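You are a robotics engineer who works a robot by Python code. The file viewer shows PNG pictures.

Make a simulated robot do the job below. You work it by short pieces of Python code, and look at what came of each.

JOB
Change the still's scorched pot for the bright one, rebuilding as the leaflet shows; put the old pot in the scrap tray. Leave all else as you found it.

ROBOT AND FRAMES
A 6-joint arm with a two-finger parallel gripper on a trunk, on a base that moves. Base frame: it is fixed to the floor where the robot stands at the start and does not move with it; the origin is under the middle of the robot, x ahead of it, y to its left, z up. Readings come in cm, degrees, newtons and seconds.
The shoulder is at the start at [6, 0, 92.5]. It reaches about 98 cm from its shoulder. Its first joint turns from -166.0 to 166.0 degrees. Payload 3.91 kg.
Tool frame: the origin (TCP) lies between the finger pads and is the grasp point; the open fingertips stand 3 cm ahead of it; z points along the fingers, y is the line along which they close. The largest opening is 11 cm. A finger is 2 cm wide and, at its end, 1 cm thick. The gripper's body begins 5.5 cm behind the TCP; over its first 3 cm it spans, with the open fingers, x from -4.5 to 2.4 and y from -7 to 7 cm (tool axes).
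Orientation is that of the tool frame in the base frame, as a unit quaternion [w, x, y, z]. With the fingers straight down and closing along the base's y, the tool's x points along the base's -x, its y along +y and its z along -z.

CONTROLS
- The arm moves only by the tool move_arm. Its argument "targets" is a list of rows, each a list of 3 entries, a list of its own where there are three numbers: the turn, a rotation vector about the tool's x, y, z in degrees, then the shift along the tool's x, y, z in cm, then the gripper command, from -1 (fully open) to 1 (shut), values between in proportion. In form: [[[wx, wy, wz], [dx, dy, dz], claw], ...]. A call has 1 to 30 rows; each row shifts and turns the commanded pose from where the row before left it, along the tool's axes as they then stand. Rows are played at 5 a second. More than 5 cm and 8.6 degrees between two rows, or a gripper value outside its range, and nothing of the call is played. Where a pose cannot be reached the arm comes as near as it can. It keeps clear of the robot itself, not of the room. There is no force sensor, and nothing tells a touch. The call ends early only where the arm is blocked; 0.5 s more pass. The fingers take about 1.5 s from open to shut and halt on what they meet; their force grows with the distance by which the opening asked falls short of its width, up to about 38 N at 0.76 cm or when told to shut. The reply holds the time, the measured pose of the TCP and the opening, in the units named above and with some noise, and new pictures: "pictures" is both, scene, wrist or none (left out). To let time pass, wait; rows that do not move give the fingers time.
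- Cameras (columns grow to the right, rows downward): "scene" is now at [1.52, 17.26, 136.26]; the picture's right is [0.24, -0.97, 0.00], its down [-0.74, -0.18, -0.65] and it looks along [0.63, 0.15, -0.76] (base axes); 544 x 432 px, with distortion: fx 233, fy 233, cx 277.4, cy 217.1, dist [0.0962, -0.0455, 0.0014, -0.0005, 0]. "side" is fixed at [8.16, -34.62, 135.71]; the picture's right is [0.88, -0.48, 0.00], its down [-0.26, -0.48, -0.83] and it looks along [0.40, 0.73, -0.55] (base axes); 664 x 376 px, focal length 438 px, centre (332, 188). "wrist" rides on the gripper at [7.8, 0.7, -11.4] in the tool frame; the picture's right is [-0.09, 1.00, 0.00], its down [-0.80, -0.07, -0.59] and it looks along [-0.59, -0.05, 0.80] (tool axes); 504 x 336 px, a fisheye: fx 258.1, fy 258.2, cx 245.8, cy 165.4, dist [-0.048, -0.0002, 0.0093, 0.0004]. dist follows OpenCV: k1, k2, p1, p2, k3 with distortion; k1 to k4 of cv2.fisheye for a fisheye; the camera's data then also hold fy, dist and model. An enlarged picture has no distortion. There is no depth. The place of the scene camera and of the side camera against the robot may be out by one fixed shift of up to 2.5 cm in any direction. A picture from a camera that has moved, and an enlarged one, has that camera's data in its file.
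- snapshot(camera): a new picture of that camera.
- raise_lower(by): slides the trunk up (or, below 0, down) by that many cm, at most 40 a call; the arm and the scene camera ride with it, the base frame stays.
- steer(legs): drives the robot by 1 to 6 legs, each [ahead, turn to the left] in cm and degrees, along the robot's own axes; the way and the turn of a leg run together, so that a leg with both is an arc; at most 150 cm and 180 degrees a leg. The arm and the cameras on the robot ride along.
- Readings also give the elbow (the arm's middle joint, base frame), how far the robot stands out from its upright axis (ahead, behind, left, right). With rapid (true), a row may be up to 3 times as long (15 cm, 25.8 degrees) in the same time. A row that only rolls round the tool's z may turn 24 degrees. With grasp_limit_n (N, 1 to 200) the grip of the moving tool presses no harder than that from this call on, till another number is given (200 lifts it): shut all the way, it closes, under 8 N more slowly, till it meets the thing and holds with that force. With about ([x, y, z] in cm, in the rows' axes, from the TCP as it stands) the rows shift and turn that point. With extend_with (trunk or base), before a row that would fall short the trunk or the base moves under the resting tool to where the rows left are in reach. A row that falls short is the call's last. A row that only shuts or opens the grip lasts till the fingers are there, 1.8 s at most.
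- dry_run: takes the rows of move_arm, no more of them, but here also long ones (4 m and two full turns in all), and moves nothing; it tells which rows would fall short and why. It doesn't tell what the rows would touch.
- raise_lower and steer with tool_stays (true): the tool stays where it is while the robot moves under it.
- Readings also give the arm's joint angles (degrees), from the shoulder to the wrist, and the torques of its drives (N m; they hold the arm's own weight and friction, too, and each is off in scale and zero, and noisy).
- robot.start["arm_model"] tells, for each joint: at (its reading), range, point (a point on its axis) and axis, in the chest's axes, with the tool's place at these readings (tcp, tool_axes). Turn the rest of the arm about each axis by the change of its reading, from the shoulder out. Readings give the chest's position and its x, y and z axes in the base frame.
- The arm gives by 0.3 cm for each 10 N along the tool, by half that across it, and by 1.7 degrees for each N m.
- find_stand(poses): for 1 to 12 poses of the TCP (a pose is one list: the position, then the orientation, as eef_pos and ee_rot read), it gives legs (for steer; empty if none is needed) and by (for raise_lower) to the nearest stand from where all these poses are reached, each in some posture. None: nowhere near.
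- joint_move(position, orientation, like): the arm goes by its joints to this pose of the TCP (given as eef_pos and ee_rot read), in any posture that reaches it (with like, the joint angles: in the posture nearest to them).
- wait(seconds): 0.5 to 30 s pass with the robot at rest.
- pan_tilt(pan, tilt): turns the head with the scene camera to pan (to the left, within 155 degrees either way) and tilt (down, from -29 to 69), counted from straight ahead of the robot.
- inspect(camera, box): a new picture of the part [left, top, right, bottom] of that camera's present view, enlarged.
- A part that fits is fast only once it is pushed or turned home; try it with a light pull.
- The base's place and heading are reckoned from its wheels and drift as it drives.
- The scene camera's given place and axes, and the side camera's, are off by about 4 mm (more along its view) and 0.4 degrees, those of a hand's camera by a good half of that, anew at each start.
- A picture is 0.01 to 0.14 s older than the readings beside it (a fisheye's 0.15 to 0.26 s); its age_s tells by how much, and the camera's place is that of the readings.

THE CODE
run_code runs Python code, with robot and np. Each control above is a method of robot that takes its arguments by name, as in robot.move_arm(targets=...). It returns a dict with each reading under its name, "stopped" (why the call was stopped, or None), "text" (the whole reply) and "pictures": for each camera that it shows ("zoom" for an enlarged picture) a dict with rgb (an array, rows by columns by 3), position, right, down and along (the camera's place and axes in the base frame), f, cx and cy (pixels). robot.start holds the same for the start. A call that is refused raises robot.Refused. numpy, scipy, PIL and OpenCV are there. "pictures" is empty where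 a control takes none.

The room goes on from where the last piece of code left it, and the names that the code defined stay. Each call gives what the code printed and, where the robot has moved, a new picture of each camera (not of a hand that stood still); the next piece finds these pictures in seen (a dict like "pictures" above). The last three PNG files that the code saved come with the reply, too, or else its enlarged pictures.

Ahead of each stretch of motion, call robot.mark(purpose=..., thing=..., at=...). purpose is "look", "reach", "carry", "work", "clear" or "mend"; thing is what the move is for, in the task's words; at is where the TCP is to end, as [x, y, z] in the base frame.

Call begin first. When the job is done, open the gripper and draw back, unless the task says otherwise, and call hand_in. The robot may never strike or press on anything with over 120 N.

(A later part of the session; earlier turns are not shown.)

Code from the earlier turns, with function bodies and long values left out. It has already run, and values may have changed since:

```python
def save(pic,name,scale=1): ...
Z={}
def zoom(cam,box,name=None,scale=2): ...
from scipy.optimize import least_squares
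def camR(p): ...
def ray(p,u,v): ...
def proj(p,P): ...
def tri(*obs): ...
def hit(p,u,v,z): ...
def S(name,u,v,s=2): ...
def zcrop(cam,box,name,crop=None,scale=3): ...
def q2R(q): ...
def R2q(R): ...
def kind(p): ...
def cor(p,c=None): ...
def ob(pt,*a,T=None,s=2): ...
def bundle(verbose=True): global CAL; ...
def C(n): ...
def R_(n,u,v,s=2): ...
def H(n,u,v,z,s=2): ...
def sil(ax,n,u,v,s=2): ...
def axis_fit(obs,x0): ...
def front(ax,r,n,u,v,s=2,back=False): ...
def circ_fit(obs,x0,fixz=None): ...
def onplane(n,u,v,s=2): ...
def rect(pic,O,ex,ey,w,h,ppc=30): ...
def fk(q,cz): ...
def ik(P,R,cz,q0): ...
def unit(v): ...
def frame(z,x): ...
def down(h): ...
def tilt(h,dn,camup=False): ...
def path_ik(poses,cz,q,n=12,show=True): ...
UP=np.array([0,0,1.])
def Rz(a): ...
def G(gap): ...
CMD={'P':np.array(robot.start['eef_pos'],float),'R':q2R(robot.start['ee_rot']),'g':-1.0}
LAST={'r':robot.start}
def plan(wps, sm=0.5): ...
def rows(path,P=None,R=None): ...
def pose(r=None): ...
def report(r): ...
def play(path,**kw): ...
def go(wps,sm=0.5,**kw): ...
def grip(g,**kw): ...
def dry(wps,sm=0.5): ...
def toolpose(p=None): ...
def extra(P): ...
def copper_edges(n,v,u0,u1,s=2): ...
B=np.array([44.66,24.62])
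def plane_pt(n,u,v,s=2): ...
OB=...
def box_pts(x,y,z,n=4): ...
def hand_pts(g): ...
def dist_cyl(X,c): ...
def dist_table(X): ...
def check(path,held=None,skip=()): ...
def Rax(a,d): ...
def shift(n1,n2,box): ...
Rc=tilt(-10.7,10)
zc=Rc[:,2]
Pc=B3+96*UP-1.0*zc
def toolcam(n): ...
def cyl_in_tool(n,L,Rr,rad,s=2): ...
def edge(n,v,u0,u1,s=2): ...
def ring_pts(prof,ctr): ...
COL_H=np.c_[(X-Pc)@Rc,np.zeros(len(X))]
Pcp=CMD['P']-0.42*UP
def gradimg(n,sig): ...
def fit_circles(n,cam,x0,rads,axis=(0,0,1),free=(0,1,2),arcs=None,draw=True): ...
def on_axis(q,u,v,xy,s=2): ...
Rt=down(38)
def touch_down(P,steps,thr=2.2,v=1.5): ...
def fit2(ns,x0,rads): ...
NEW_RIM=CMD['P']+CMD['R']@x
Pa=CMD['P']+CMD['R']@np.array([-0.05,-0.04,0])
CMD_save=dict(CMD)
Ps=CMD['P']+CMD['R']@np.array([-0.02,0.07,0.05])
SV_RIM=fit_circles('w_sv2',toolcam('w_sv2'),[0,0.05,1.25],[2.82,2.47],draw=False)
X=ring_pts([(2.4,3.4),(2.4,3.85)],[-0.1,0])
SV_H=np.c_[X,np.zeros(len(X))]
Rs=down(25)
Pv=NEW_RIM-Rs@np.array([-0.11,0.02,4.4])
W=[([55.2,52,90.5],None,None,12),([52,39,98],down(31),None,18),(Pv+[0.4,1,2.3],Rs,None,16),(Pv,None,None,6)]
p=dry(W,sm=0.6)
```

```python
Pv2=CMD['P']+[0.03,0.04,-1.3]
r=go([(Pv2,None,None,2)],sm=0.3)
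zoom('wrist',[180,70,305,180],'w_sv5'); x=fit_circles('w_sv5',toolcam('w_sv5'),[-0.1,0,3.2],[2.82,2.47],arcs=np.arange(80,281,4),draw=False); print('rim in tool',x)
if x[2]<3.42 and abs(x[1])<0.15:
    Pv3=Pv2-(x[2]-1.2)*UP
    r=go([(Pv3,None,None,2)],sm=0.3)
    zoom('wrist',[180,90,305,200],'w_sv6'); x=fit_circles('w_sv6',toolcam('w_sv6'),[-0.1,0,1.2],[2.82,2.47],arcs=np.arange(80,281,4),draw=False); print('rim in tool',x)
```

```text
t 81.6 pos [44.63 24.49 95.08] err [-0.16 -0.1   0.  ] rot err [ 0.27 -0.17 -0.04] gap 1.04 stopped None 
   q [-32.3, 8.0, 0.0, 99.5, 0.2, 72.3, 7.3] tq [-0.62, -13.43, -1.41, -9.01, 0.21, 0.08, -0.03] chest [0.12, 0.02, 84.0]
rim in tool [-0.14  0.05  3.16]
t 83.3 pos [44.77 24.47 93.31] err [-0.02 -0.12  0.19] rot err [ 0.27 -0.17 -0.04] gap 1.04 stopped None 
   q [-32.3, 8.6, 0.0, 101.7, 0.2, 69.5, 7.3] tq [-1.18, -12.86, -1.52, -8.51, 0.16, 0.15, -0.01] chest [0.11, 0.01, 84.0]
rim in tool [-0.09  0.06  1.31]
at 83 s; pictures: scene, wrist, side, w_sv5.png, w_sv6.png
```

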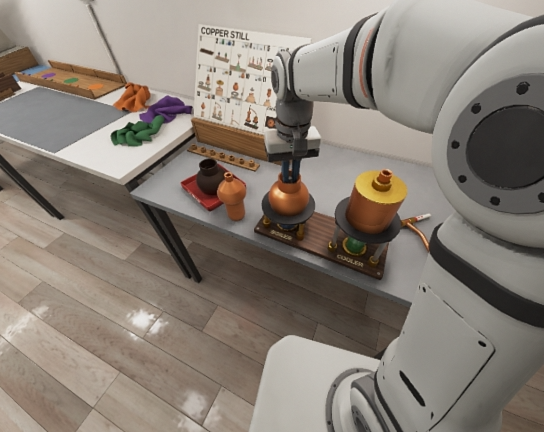

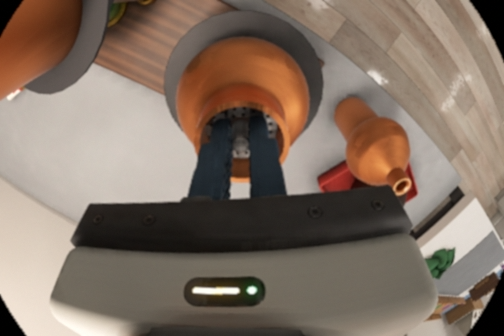

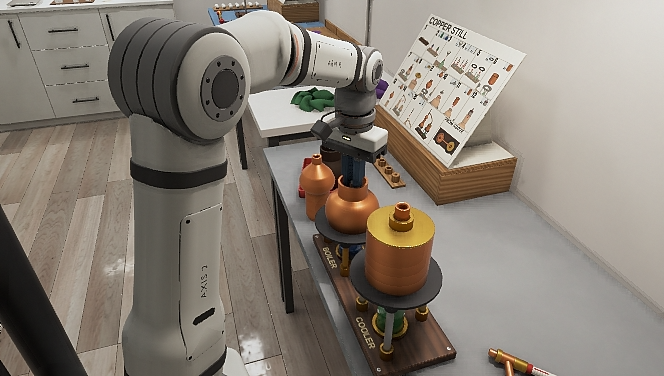

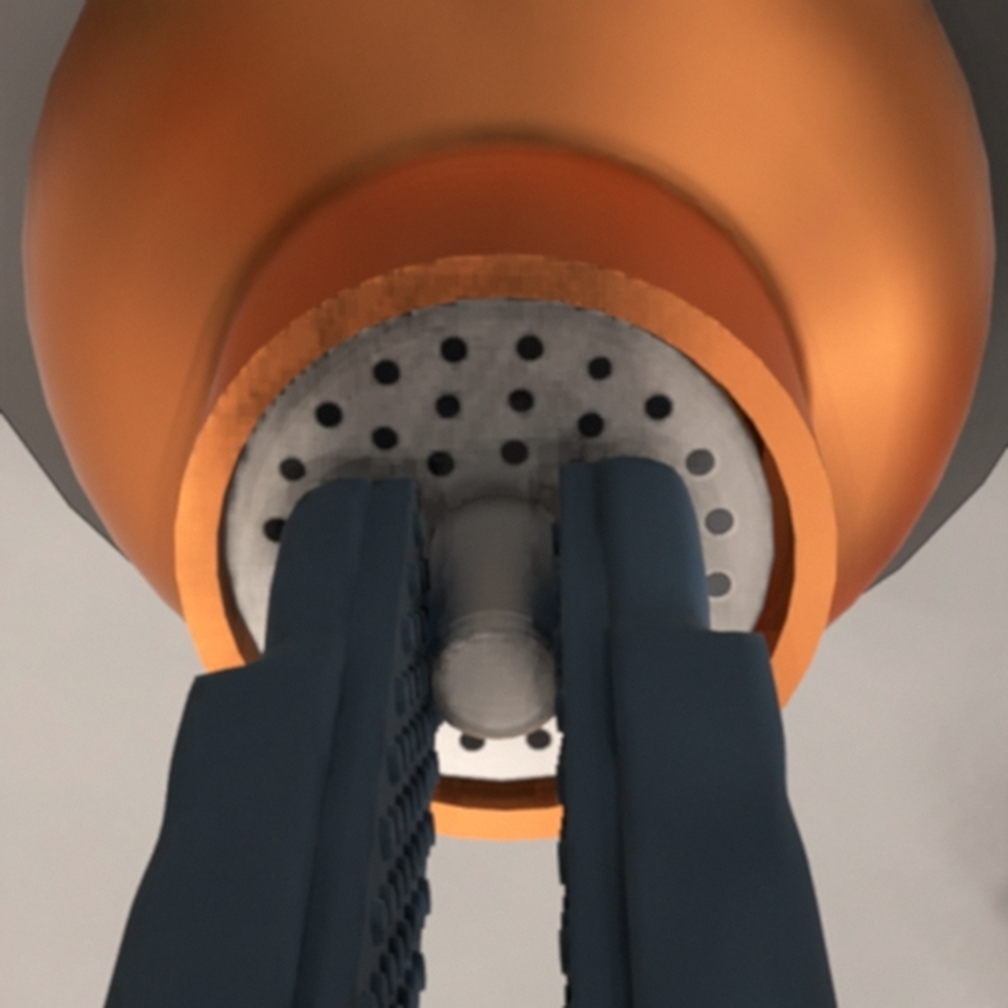

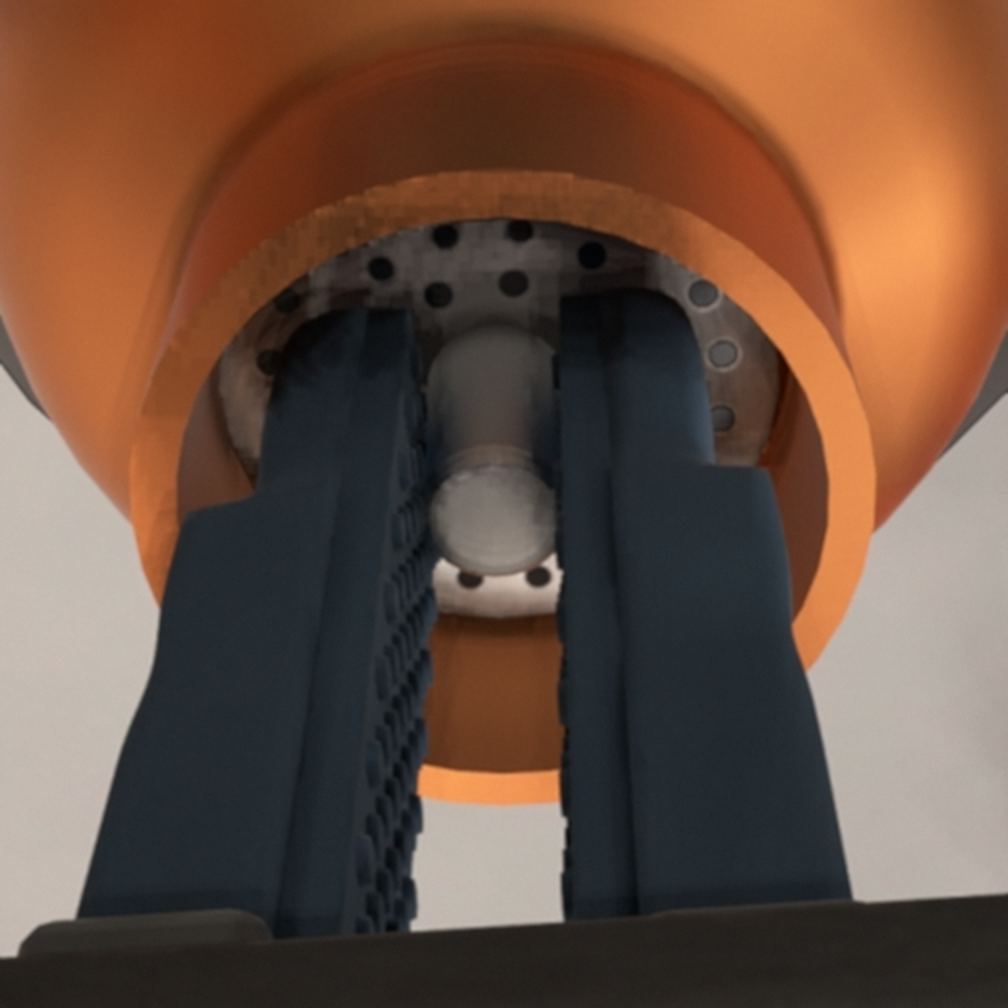

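```python
Pv4=CMD['P']+[0,0.03,-0.2]
r=go([(Pv4,None,None,1.5)],sm=0.2)
zoom('wrist',[180,90,305,200],'w_sv7'); print('rim in tool',fit_circles('w_sv7',toolcam('w_sv7'),[-0.1,0,1.2],[2.82,2.47],arcs=np.arange(80,281,4),draw=False))
robot.mark(purpose='clear',thing='sieve',at=(Pv4+4*UP).round(1).tolist())
r=play([(Pv4,Rs,G(1.5))]*4)
if r['finger_gap']>1.35:
    r=go([(Pv4+4*UP,None,None,5)],sm=0.4)
zoom('side',[320,160,385,215],'s_rim2'); zoom('wrist',[180,60,305,170],'w_sv8')
```

```text
t 83.9 pos [44.73 24.45 93.23] err [-0.06 -0.17  0.31] rot err [ 0.25 -0.06 -0.04] gap 1.04 stopped None 
   q [-32.3, 8.7, 0.0, 101.5, 0.2, 69.6, 7.3] tq [-1.0, -11.16, -1.46, -6.83, 0.1, -0.18, 0.0] chest [0.09, -0.0, 84.0]
rim in tool [-0.18  0.04  1.16]
t 85.1 pos [44.78 24.54 93.09] err [-0.01 -0.08  0.17] rot err [ 0.14 -0.09 -0.04] gap 1.52 stopped None 
   q [-32.3, 8.8, 0.0, 101.7, 0.1, 69.3, 7.3] tq [-0.77, -14.13, -1.44, -8.94, 0.23, 0.12, -0.04] chest [0.12, 0.01, 84.0]
t 86.6 pos [44.63 24.58 96.85] err [-0.16 -0.04 -0.07] rot err [ 0.14 -0.09 -0.04] gap 1.52 stopped None 
   q [-32.3, 7.6, 0.0, 97.1, 0.1, 75.2, 7.4] tq [-0.73, -13.63, -1.54, -9.29, 0.2, 0.2, -0.03] chest [0.12, 0.02, 83.99]
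at 87 s; pictures: scene, wrist, side, w_sv7.png, s_rim2.png, w_sv8.png
```

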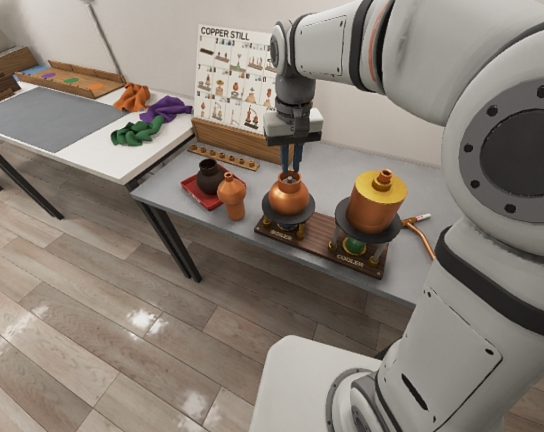

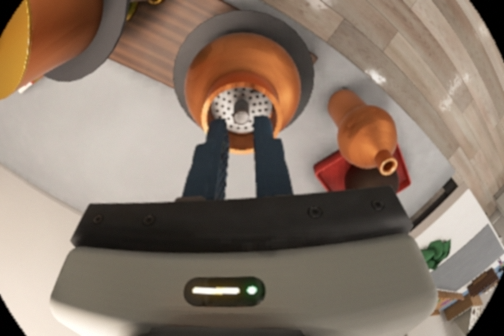

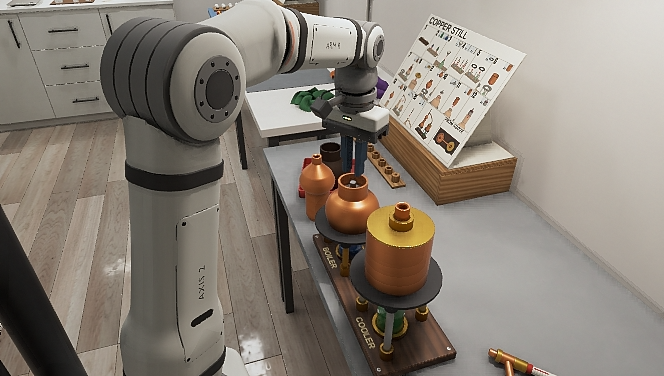

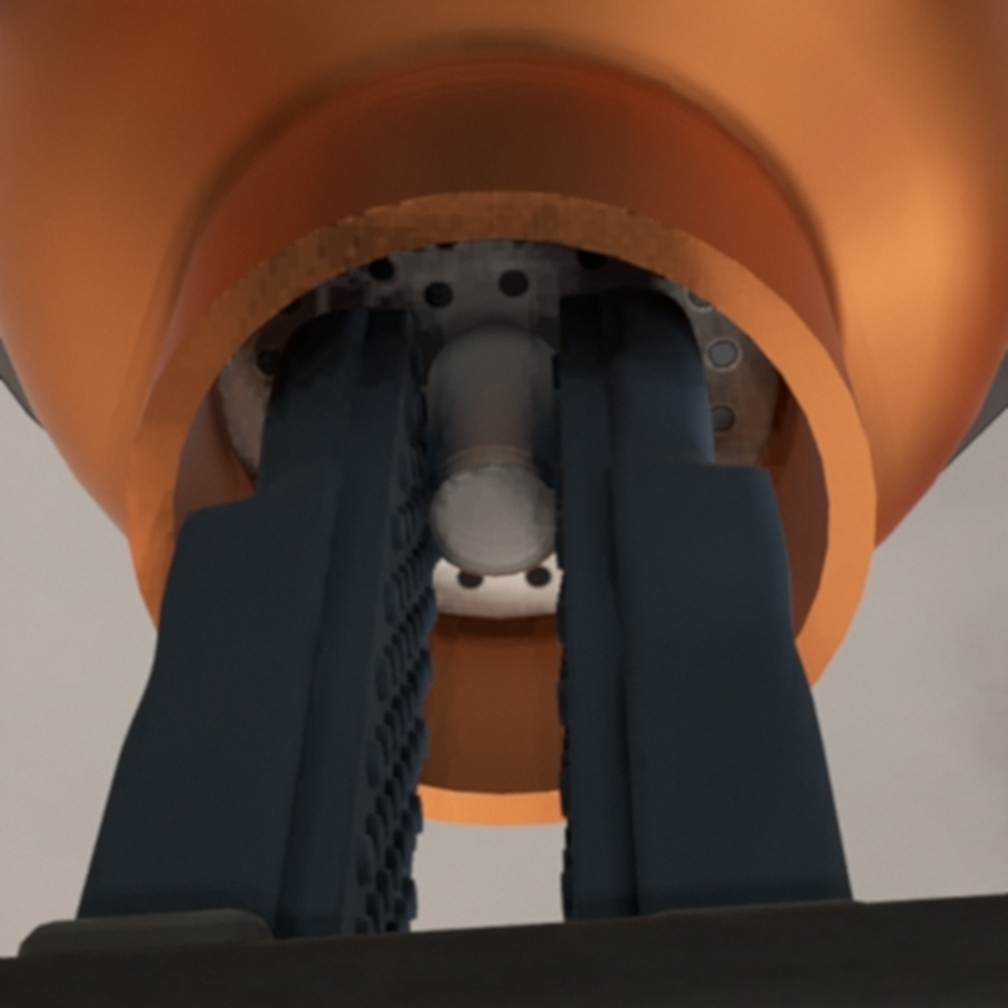

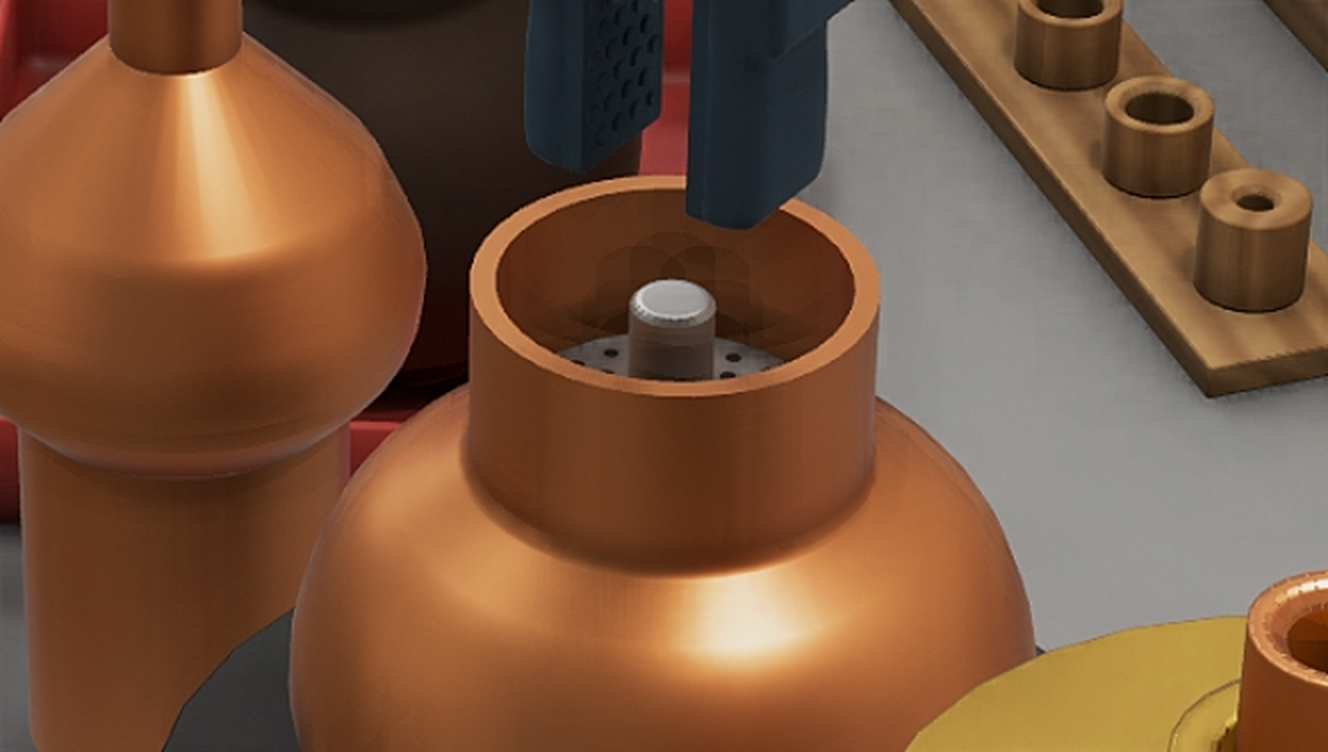

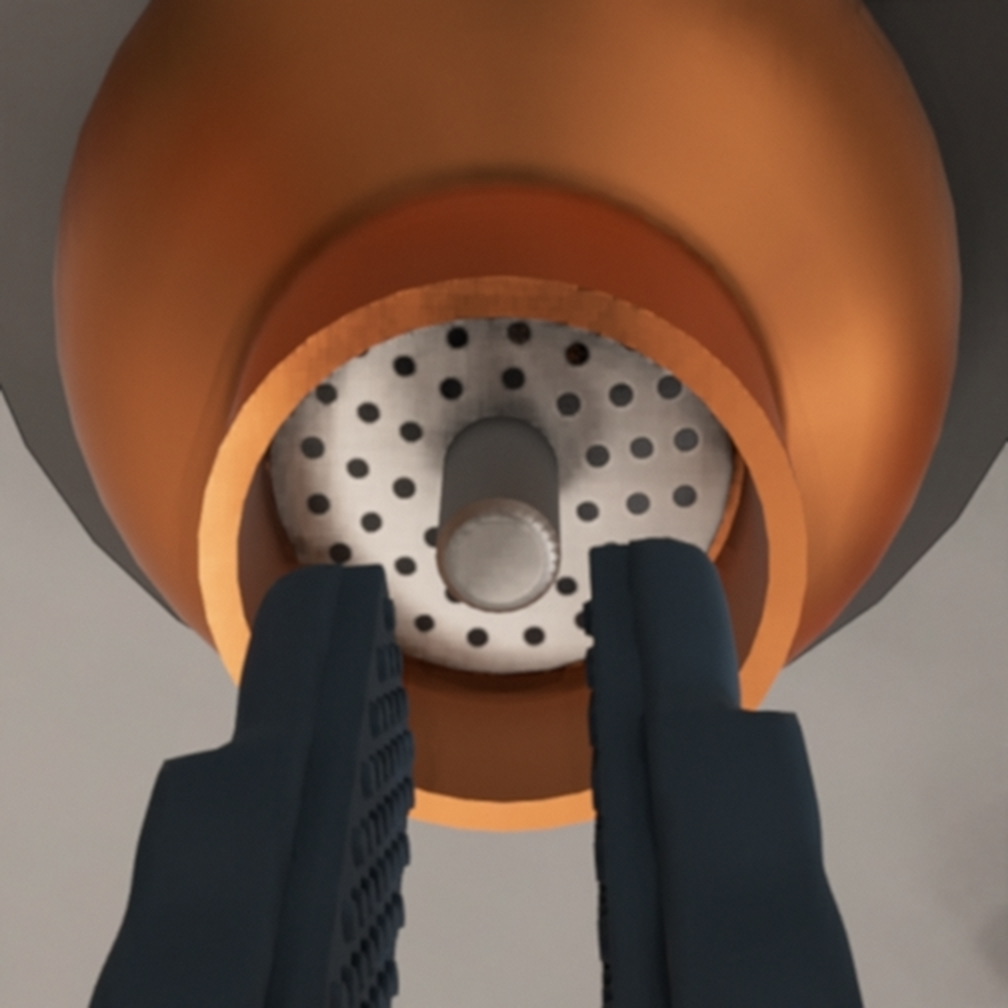

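```python
Pc2=Pcp+0.13*UP
W=[([42.5,27,99.5],tilt(15,78),None,16),([37,33,97],tilt(5,55),G(5),20),([34.5,41,87],tilt(-6,27),G(8),20),(Pc2-8*zc+0.5*UP,Rc,None,16),(Pc2,Rc,None,9)]
p=dry(W,sm=0.6); check(p)
robot.mark(purpose='reach',thing='column with basket and head',at=Pc2.round(1).tolist())
r=play(p)
zoom('wrist',[130,0,370,200],'w_col5')
L=[edge('w_col5',580,260,300),edge('w_col5',850,310,350)]; Rr=[edge('w_col5',600,605,645),edge('w_col5',820,605,645)]
print(L,Rr,cyl_in_tool('w_col5',L,Rr,2.82))
```

```text
20 rows: every row is in reach
 min [-77.  -3.  97. -96.  51.   7.] max [-32.  40. 120.   0.  79. 152.] maxstep [ 6.  7.  4. 13.  6. 17.]
 clear<5: {('hand', 'pot'): (2.1, 0), ('hand', 'col'): (1.1, 16), ('hand', 'stand'): (3.7, 19), ('hand', 'table'): (3.8, 19), ('hand', 'old'): (4.7, 19)}
t 90.8 pos [44.51 41.6  77.52] err [-0.12 -0.08  0.17] rot err [0.26 0.16 0.42] gap 7.96 stopped None 
   q [-67.5, 40.0, 0.0, 112.6, -96.0, 75.4, 152.6] tq [-0.85, -21.75, -1.49, -5.47, -0.34, 1.03, -0.01] chest [0.12, 0.02, 84.0]
[(289, 580), (341, 850)] [(631, 600), (633, 820)] (array([0.  , 0.19, 1.27]), array([ 0.984, -0.003,  0.18 ]))
at 91 s; pictures: scene, wrist, side, w_col5.png
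```

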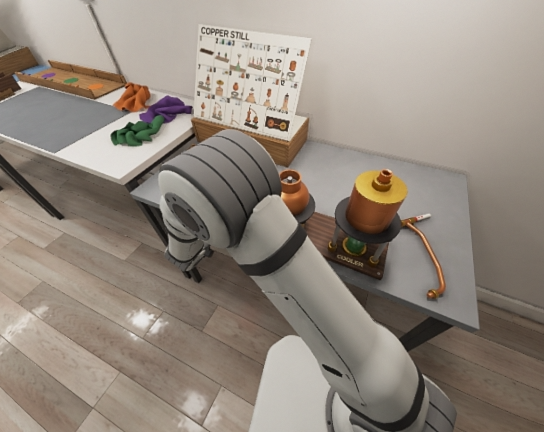

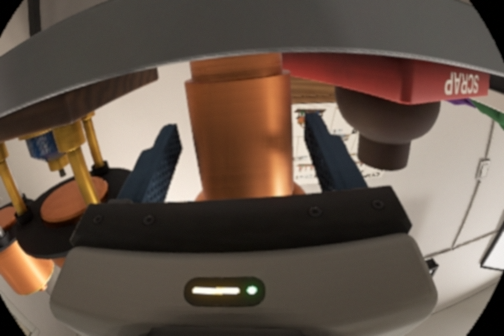

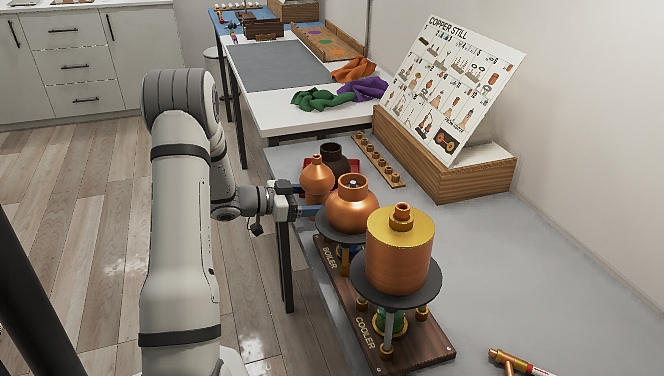

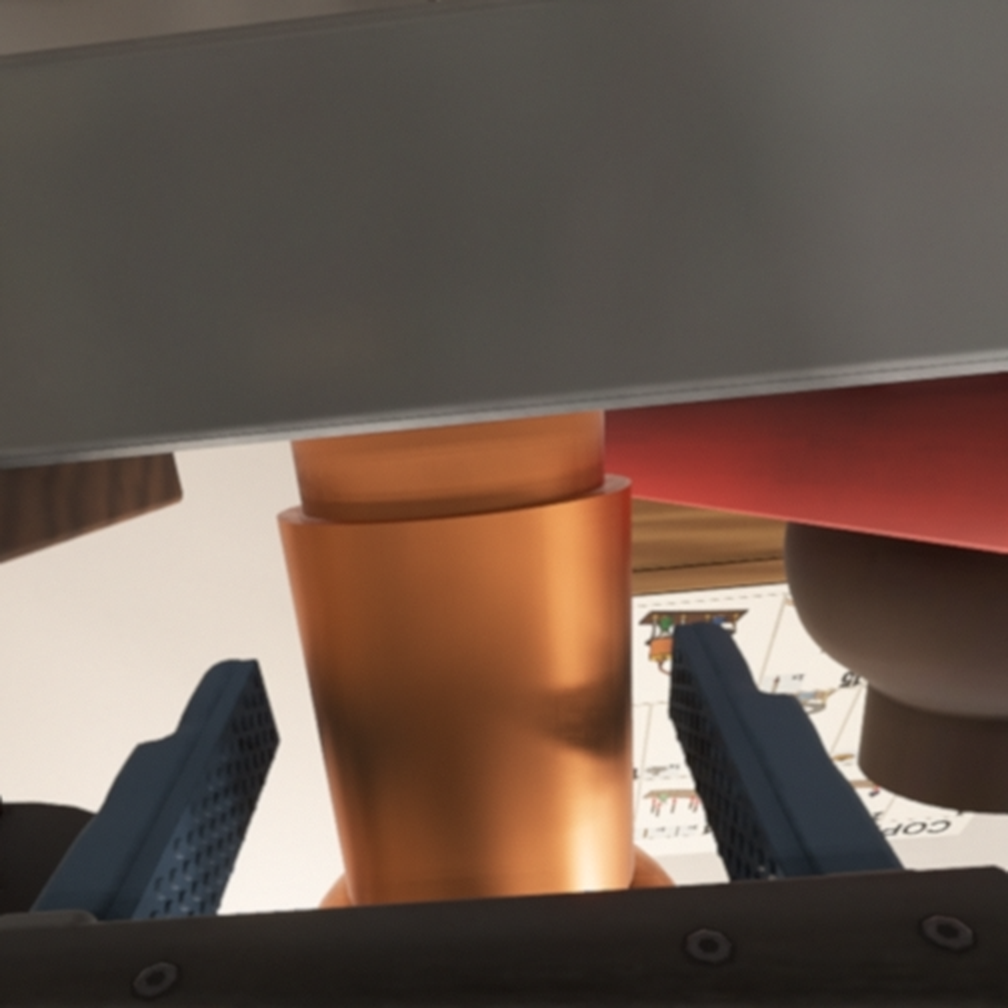

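```python
Pc3=Pc2+Rc@np.array([0.06,0.16,0.1])
r=play([(Pc3,Rc,G(7.2)),(Pc3,Rc,G(6.5)),(Pc3,Rc,G(6.0)),(Pc3,Rc,G(5.5)),(Pc3,Rc,G(4.6)),(Pc3,Rc,G(4.5))])
OB.pop('col')
Pci=Pc+[0.08,-0.07,0]
W=[(Pc3+2*UP,None,None,6),([Pc3[0],Pc3[1],92],None,None,16),([44.4,37,99],None,None,16),(Pci+[0.1,2,4],None,None,14),(Pci+3.3*UP,None,None,7),(Pci+1.9*UP,None,None,4)]
p=dry(W,sm=0.7); check(p,COL_H)
robot.mark(purpose='carry',thing='column with basket and head',at=Pci.round(1).tolist())
r=play(p)
zoom('wrist',[130,0,370,200],'w_col6'); zoom('side',[320,150,385,205],'s_col6')
L=[edge('w_col6',580,260,300),edge('w_col6',640,270,300)]; 
```

```text
t 92.4 pos [44.7  41.75 77.44] err [-0.05 -0.07  0.16] rot err [-0.02 -0.07  0.36] gap 5.61 stopped None 
   q [-67.4, 40.3, 0.0, 112.1, -96.0, 75.5, 152.1] tq [-0.64, -21.42, -1.45, -4.5, -0.09, 0.83, -0.1] chest [0.11, 0.01, 84.0]
19 rows: every row is in reach
 min [-67.  -0. 111. -97.  67. 127.] max [-58.  40. 133. -91.  76. 152.] maxstep [2. 4. 4. 1. 1. 4.]
 clear<5: {('hand', 'table'): (4.0, 0), ('held', 'table'): (0.1, 0), ('held', 'pot'): (0.7, 18), ('hand', 'pot'): (4.6, 18)}
t 96.6 pos [43.74 24.68 98.11] err [-0.03 -0.05  0.04] rot err [-0.08 -0.3  -0.13] gap 5.61 stopped None 
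   q [-57.8, 0.1, 0.0, 132.6, -97.4, 67.7, 132.4] tq [-0.32, -9.97, -1.46, -9.26, -0.85, 1.15, -0.07] chest [0.13, 0.02, 83.99]
at 97 s; pictures: scene, wrist, side, w_col6.png, s_col6.png
```

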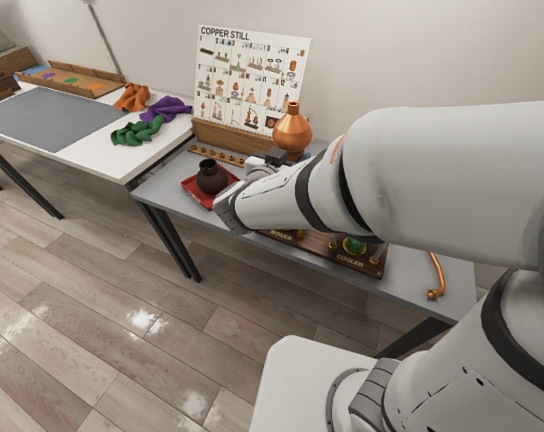

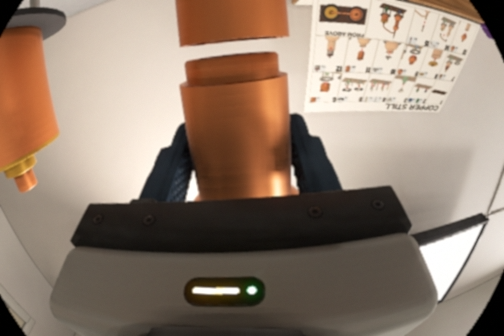

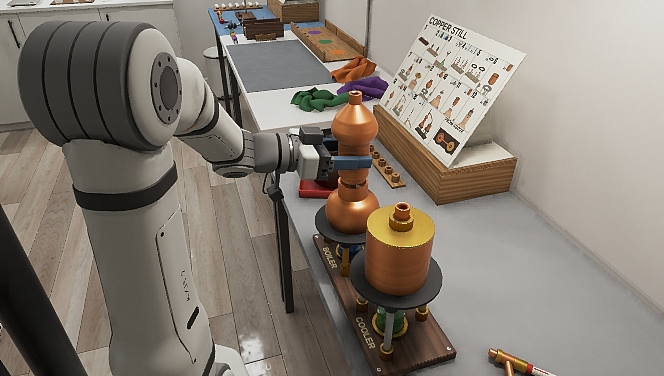

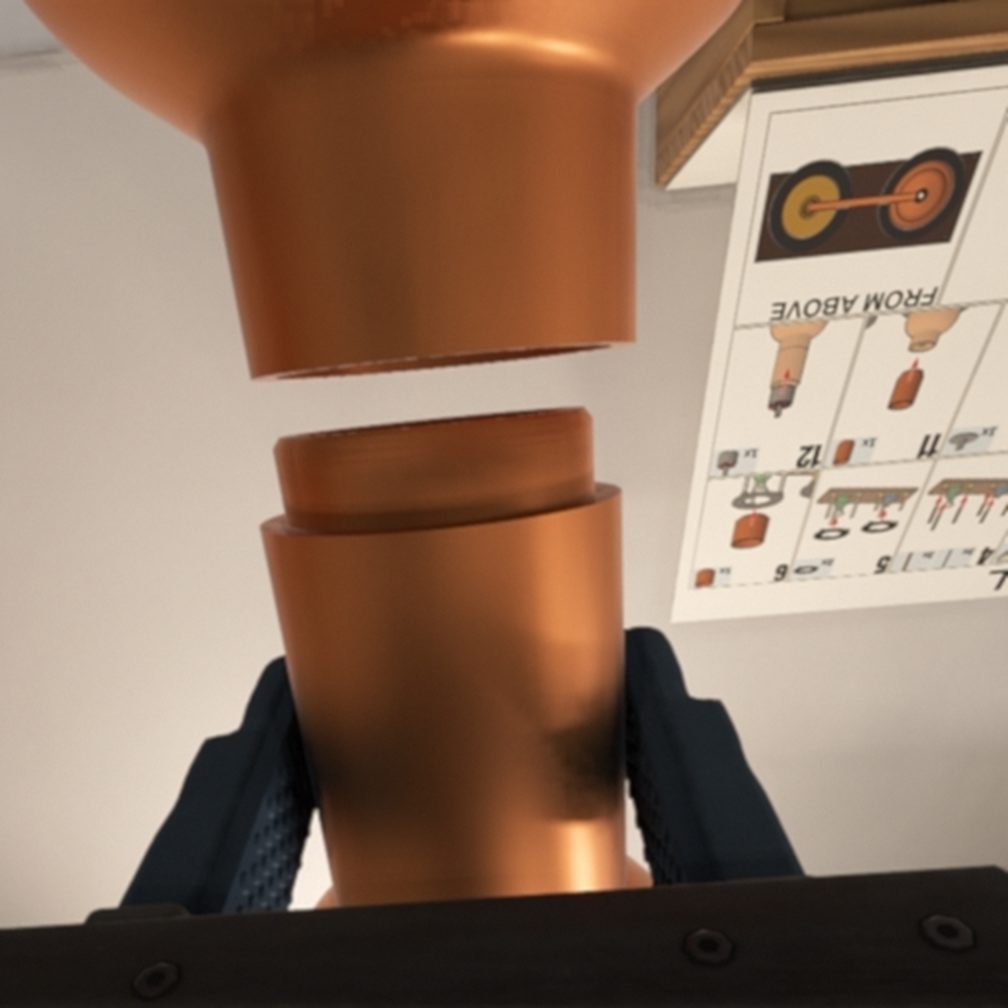

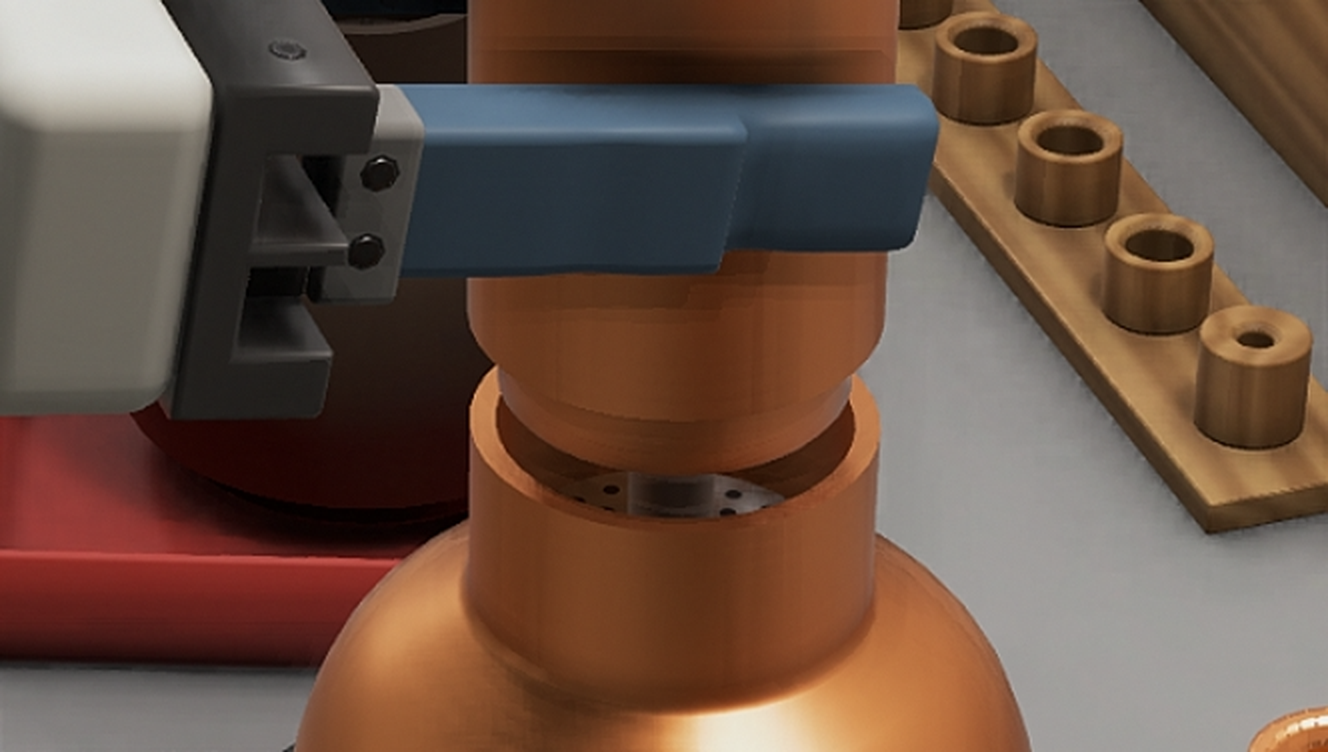

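```python
def subedge(n,v,u0,u1,s=2):
    im=Z[n]['rgb'].astype(float); vv=int(v/s); row=im[vv-1:vv+2,int(u0/s):int(u1/s)].mean(0)
    g=np.linalg.norm(np.diff(row,axis=0),axis=1); i=int(np.argmax(g[1:-1]))+1; w=g[i-1:i+2]
    return ((int(u0/s)+i+1+(w[2]-w[0])/w.sum())*s,(vv+.5)*s)
def ctr(n,rowsL,rowsR,x0,r=2.82):
    obs=[(n,*subedge(n,v,u-10,u+10)) for u,v in rowsL+rowsR]
    return obs
def fitax(obs,x0,r):
    s=least_squares(lambda x:[abs(sil(x,*o)[0])-r for o in obs],x0); return s.x.round(3),s.fun.round(2)
neck_w=ctr('w_col6',[(218,200),(232,280),(246,360)],[(635,160),(635,240),(635,320)],B)
col_w=ctr('w_col6',[(267,550),(277,600),(285,640)],[(621,520),(622,570),(623,610)],B)
neck_s=ctr('s_col6',[(470,440),(469,480)],[(879,450),(877,490)],B)
col_s=ctr('s_col6',[(468,20),(468,60)],[(898,20),(897,60),(886,290)],B)
print('wrist only',fitax(neck_w,B,2.82),fitax(col_w,B,2.82))
print('side lateral',[np.mean([sil(B,*o)[0] for o in oo if o[1]<600])/2+np.mean([sil(B,*o)[0] for o in oo if o[1]>600])/2 for oo in (neck_s,col_s)])
print('both',fitax(neck_w+neck_s,B,2.82),fitax(col_w+col_s,B,2.82))
```

```text
wrist only (array([44.845, 24.509]), array([ 0.  , -0.  , -0.  , -0.01,  0.01,  0.01])) (array([44.607, 24.309]), array([ 0.  ,  0.  , -0.01, -0.  , -0.01,  0.01]))
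side lateral [np.float64(-0.13813602357079469), np.float64(-0.054780519183956544)]
both (array([44.771, 24.528]), array([-0.01, -0.02, -0.02, -0.03, -0.01, -0.01,  0.02,  0.02,  0.01,
        0.01])) (array([44.549, 24.325]), array([-0.01, -0.01, -0.02, -0.02, -0.02, -0.  ,  0.04,  0.03,  0.01,
        0.  ,  0.04]))
at 97 s; pictures: none, as the robot has not moved
```

```python
Pci=CMD['P']+[0.2,0.2,-0.45]
r=go([(Pci,None,None,1.5)],sm=0.3)
zoom('wrist',[130,0,370,200],'w_col7'); zoom('side',[320,150,385,205],'s_col7')
def fitboth(w,s_,neckL,neckR):
    neck_w=ctr(w,neckL,neckR,B); col_w=ctr(w,[(267,550),(277,600),(285,640)],[(621,520),(622,570),(623,610)],B)
    neck_s=ctr(s_,[(470,440),(469,480)],[(879,450),(877,490)],B); col_s=ctr(s_,[(472,20),(472,60)],[(902,20),(901,60),(890,310)],B)
    print('wrist only',fitax(neck_w,B,2.82),fitax(col_w,B,2.82)); print('both',fitax(neck_w+neck_s,B,2.82),fitax(col_w+col_s,B,2.82))
fitboth('w_col7','s_col7',[(208,220),(223,300),(238,380)],[(620,190),(620,260),(620,340)])
```

```text
t 97.7 pos [43.92 24.69 97.79] err [-0.05 -0.24  0.17] rot err [ 0.02 -0.14 -0.05] gap 5.61 stopped None 
   q [-57.7, 0.9, 0.0, 132.6, -97.7, 67.7, 133.2] tq [-1.05, -10.15, -1.41, -8.63, -0.94, 1.29, -0.01] chest [0.12, 0.02, 83.99]
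wrist only (array([44.722, 24.509]), array([-0.01,  0.01,  0.01, -0.01,  0.01, -0.  ])) (array([44.675, 24.512]), array([ 0.01, -0.  , -0.01, -0.  , -0.01,  0.01]))
both (array([44.746, 24.501]), array([-0.01,  0.01,  0.01, -0.  ,  0.02,  0.01,  0.01,  0.01,  0.02,
        0.02])) (array([44.714, 24.5  ]), array([0.02, 0.  , 0.  , 0.01, 0.  , 0.02, 0.03, 0.03, 0.01, 0.01, 0.05]))
at 98 s; pictures: scene, wrist, side, w_col7.png, s_col7.png
```

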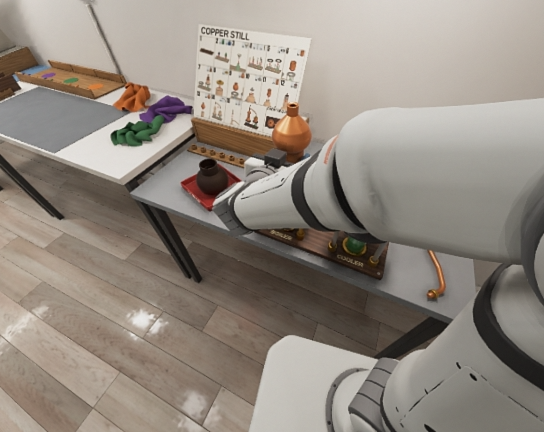

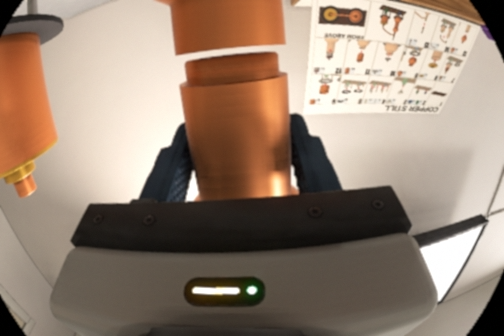

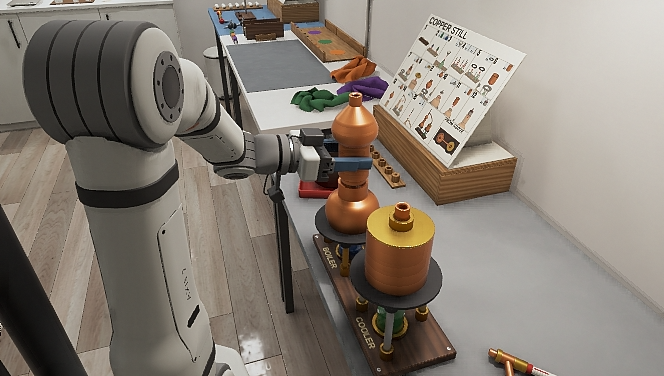

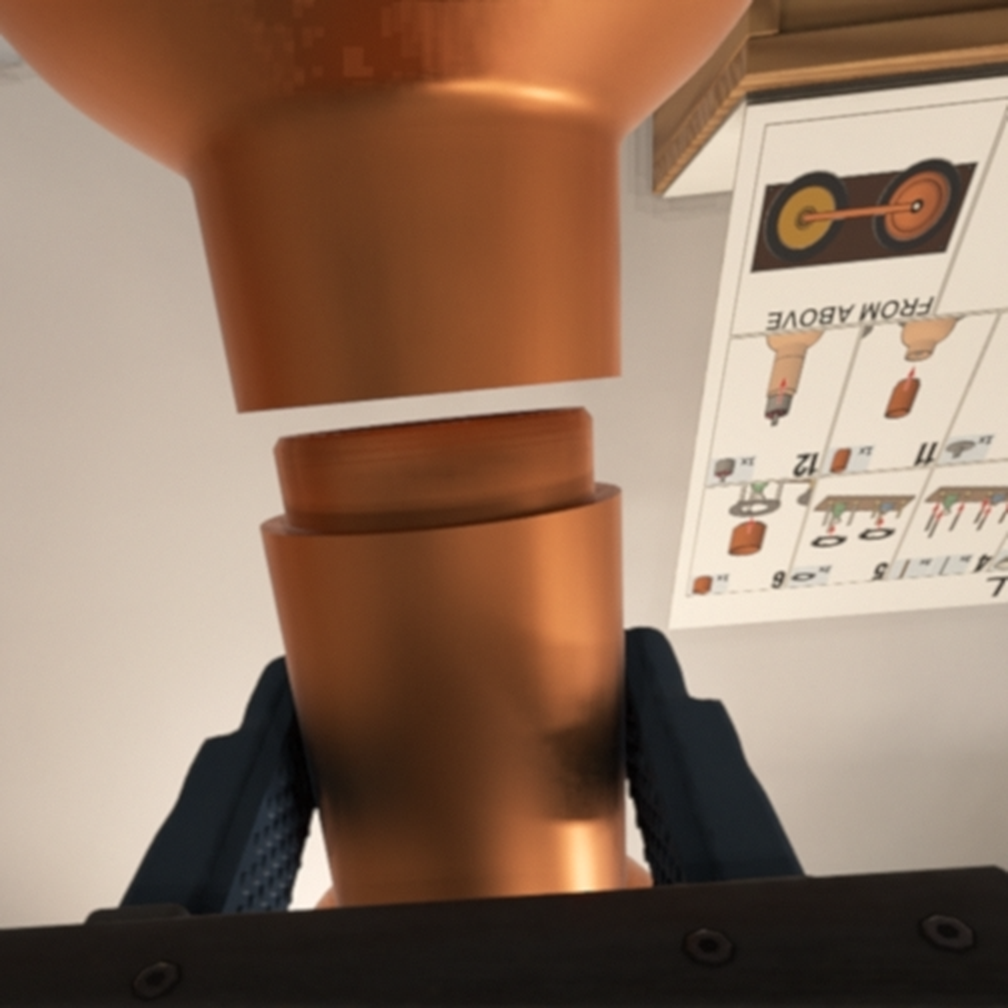

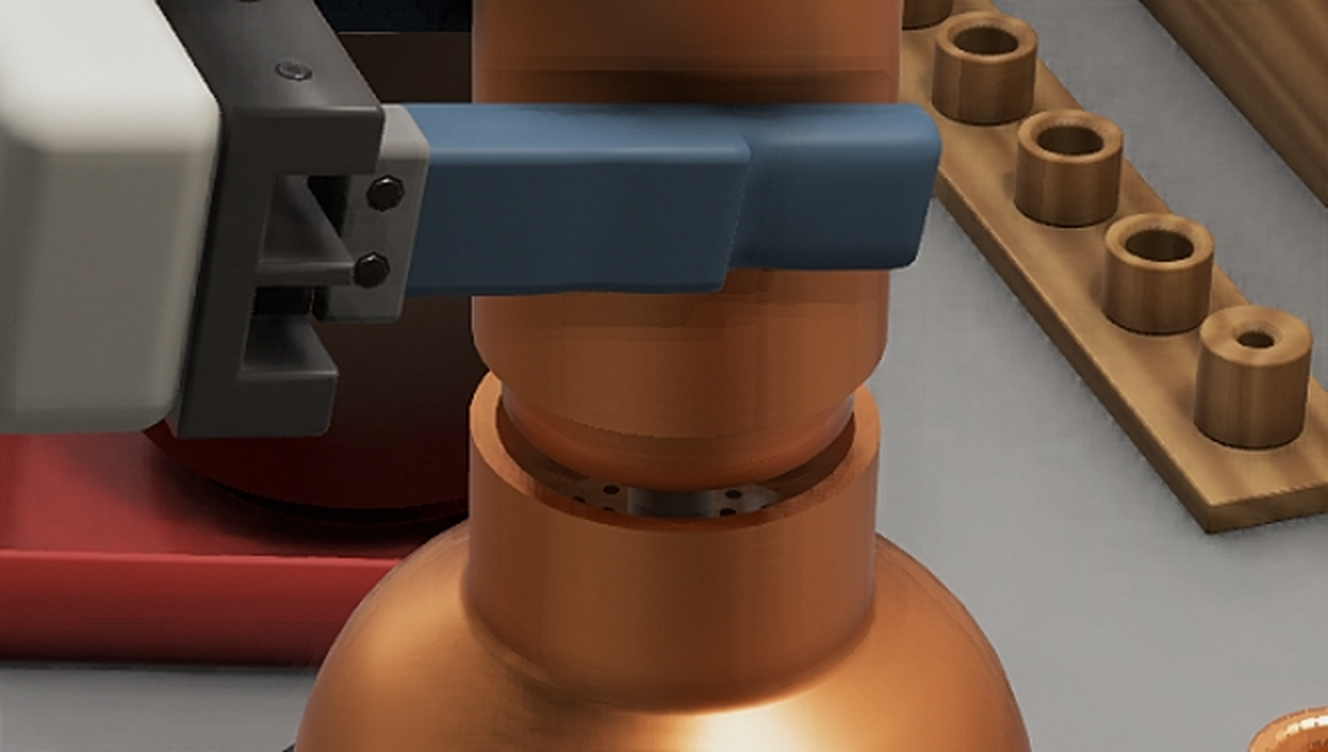

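```python
t0=np.array(LAST['r']['joint torques'])
P1=CMD['P']+[0.02,0,-0.85]
r=go([(P1,None,None,1.8)],sm=0.3)
if abs(r['joint torques'][3]-t0[3])<2.0:
    P1=P1-0.8*UP; r=go([(P1,None,None,1.8)],sm=0.3)
zoom('wrist',[130,0,370,200],'w_col8'); zoom('side',[290,110,420,250],'s_col8')
```

```text
t 98.8 pos [43.94 24.82 96.81] err [-0.05 -0.11  0.04] rot err [ 0.02 -0.14 -0.05] gap 5.61 stopped None 
   q [-57.7, 1.9, 0.0, 133.2, -98.5, 67.9, 134.9] tq [-0.54, -10.78, -1.43, -8.59, -0.83, 1.25, -0.02] chest [0.12, 0.02, 83.99]
t 99.9 pos [43.89 24.9  96.24] err [-0.1  -0.03  0.27] rot err [ 0.1  -0.31  0.02] gap 5.61 stopped None 
   q [-57.8, 2.5, 0.0, 133.7, -98.8, 68.1, 136.2] tq [-1.1, -8.57, -1.57, -6.17, -0.14, 0.54, -0.09] chest [0.1, -0.0, 84.01]
at 100 s; pictures: scene, wrist, side, w_col8.png, s_col8.png
```

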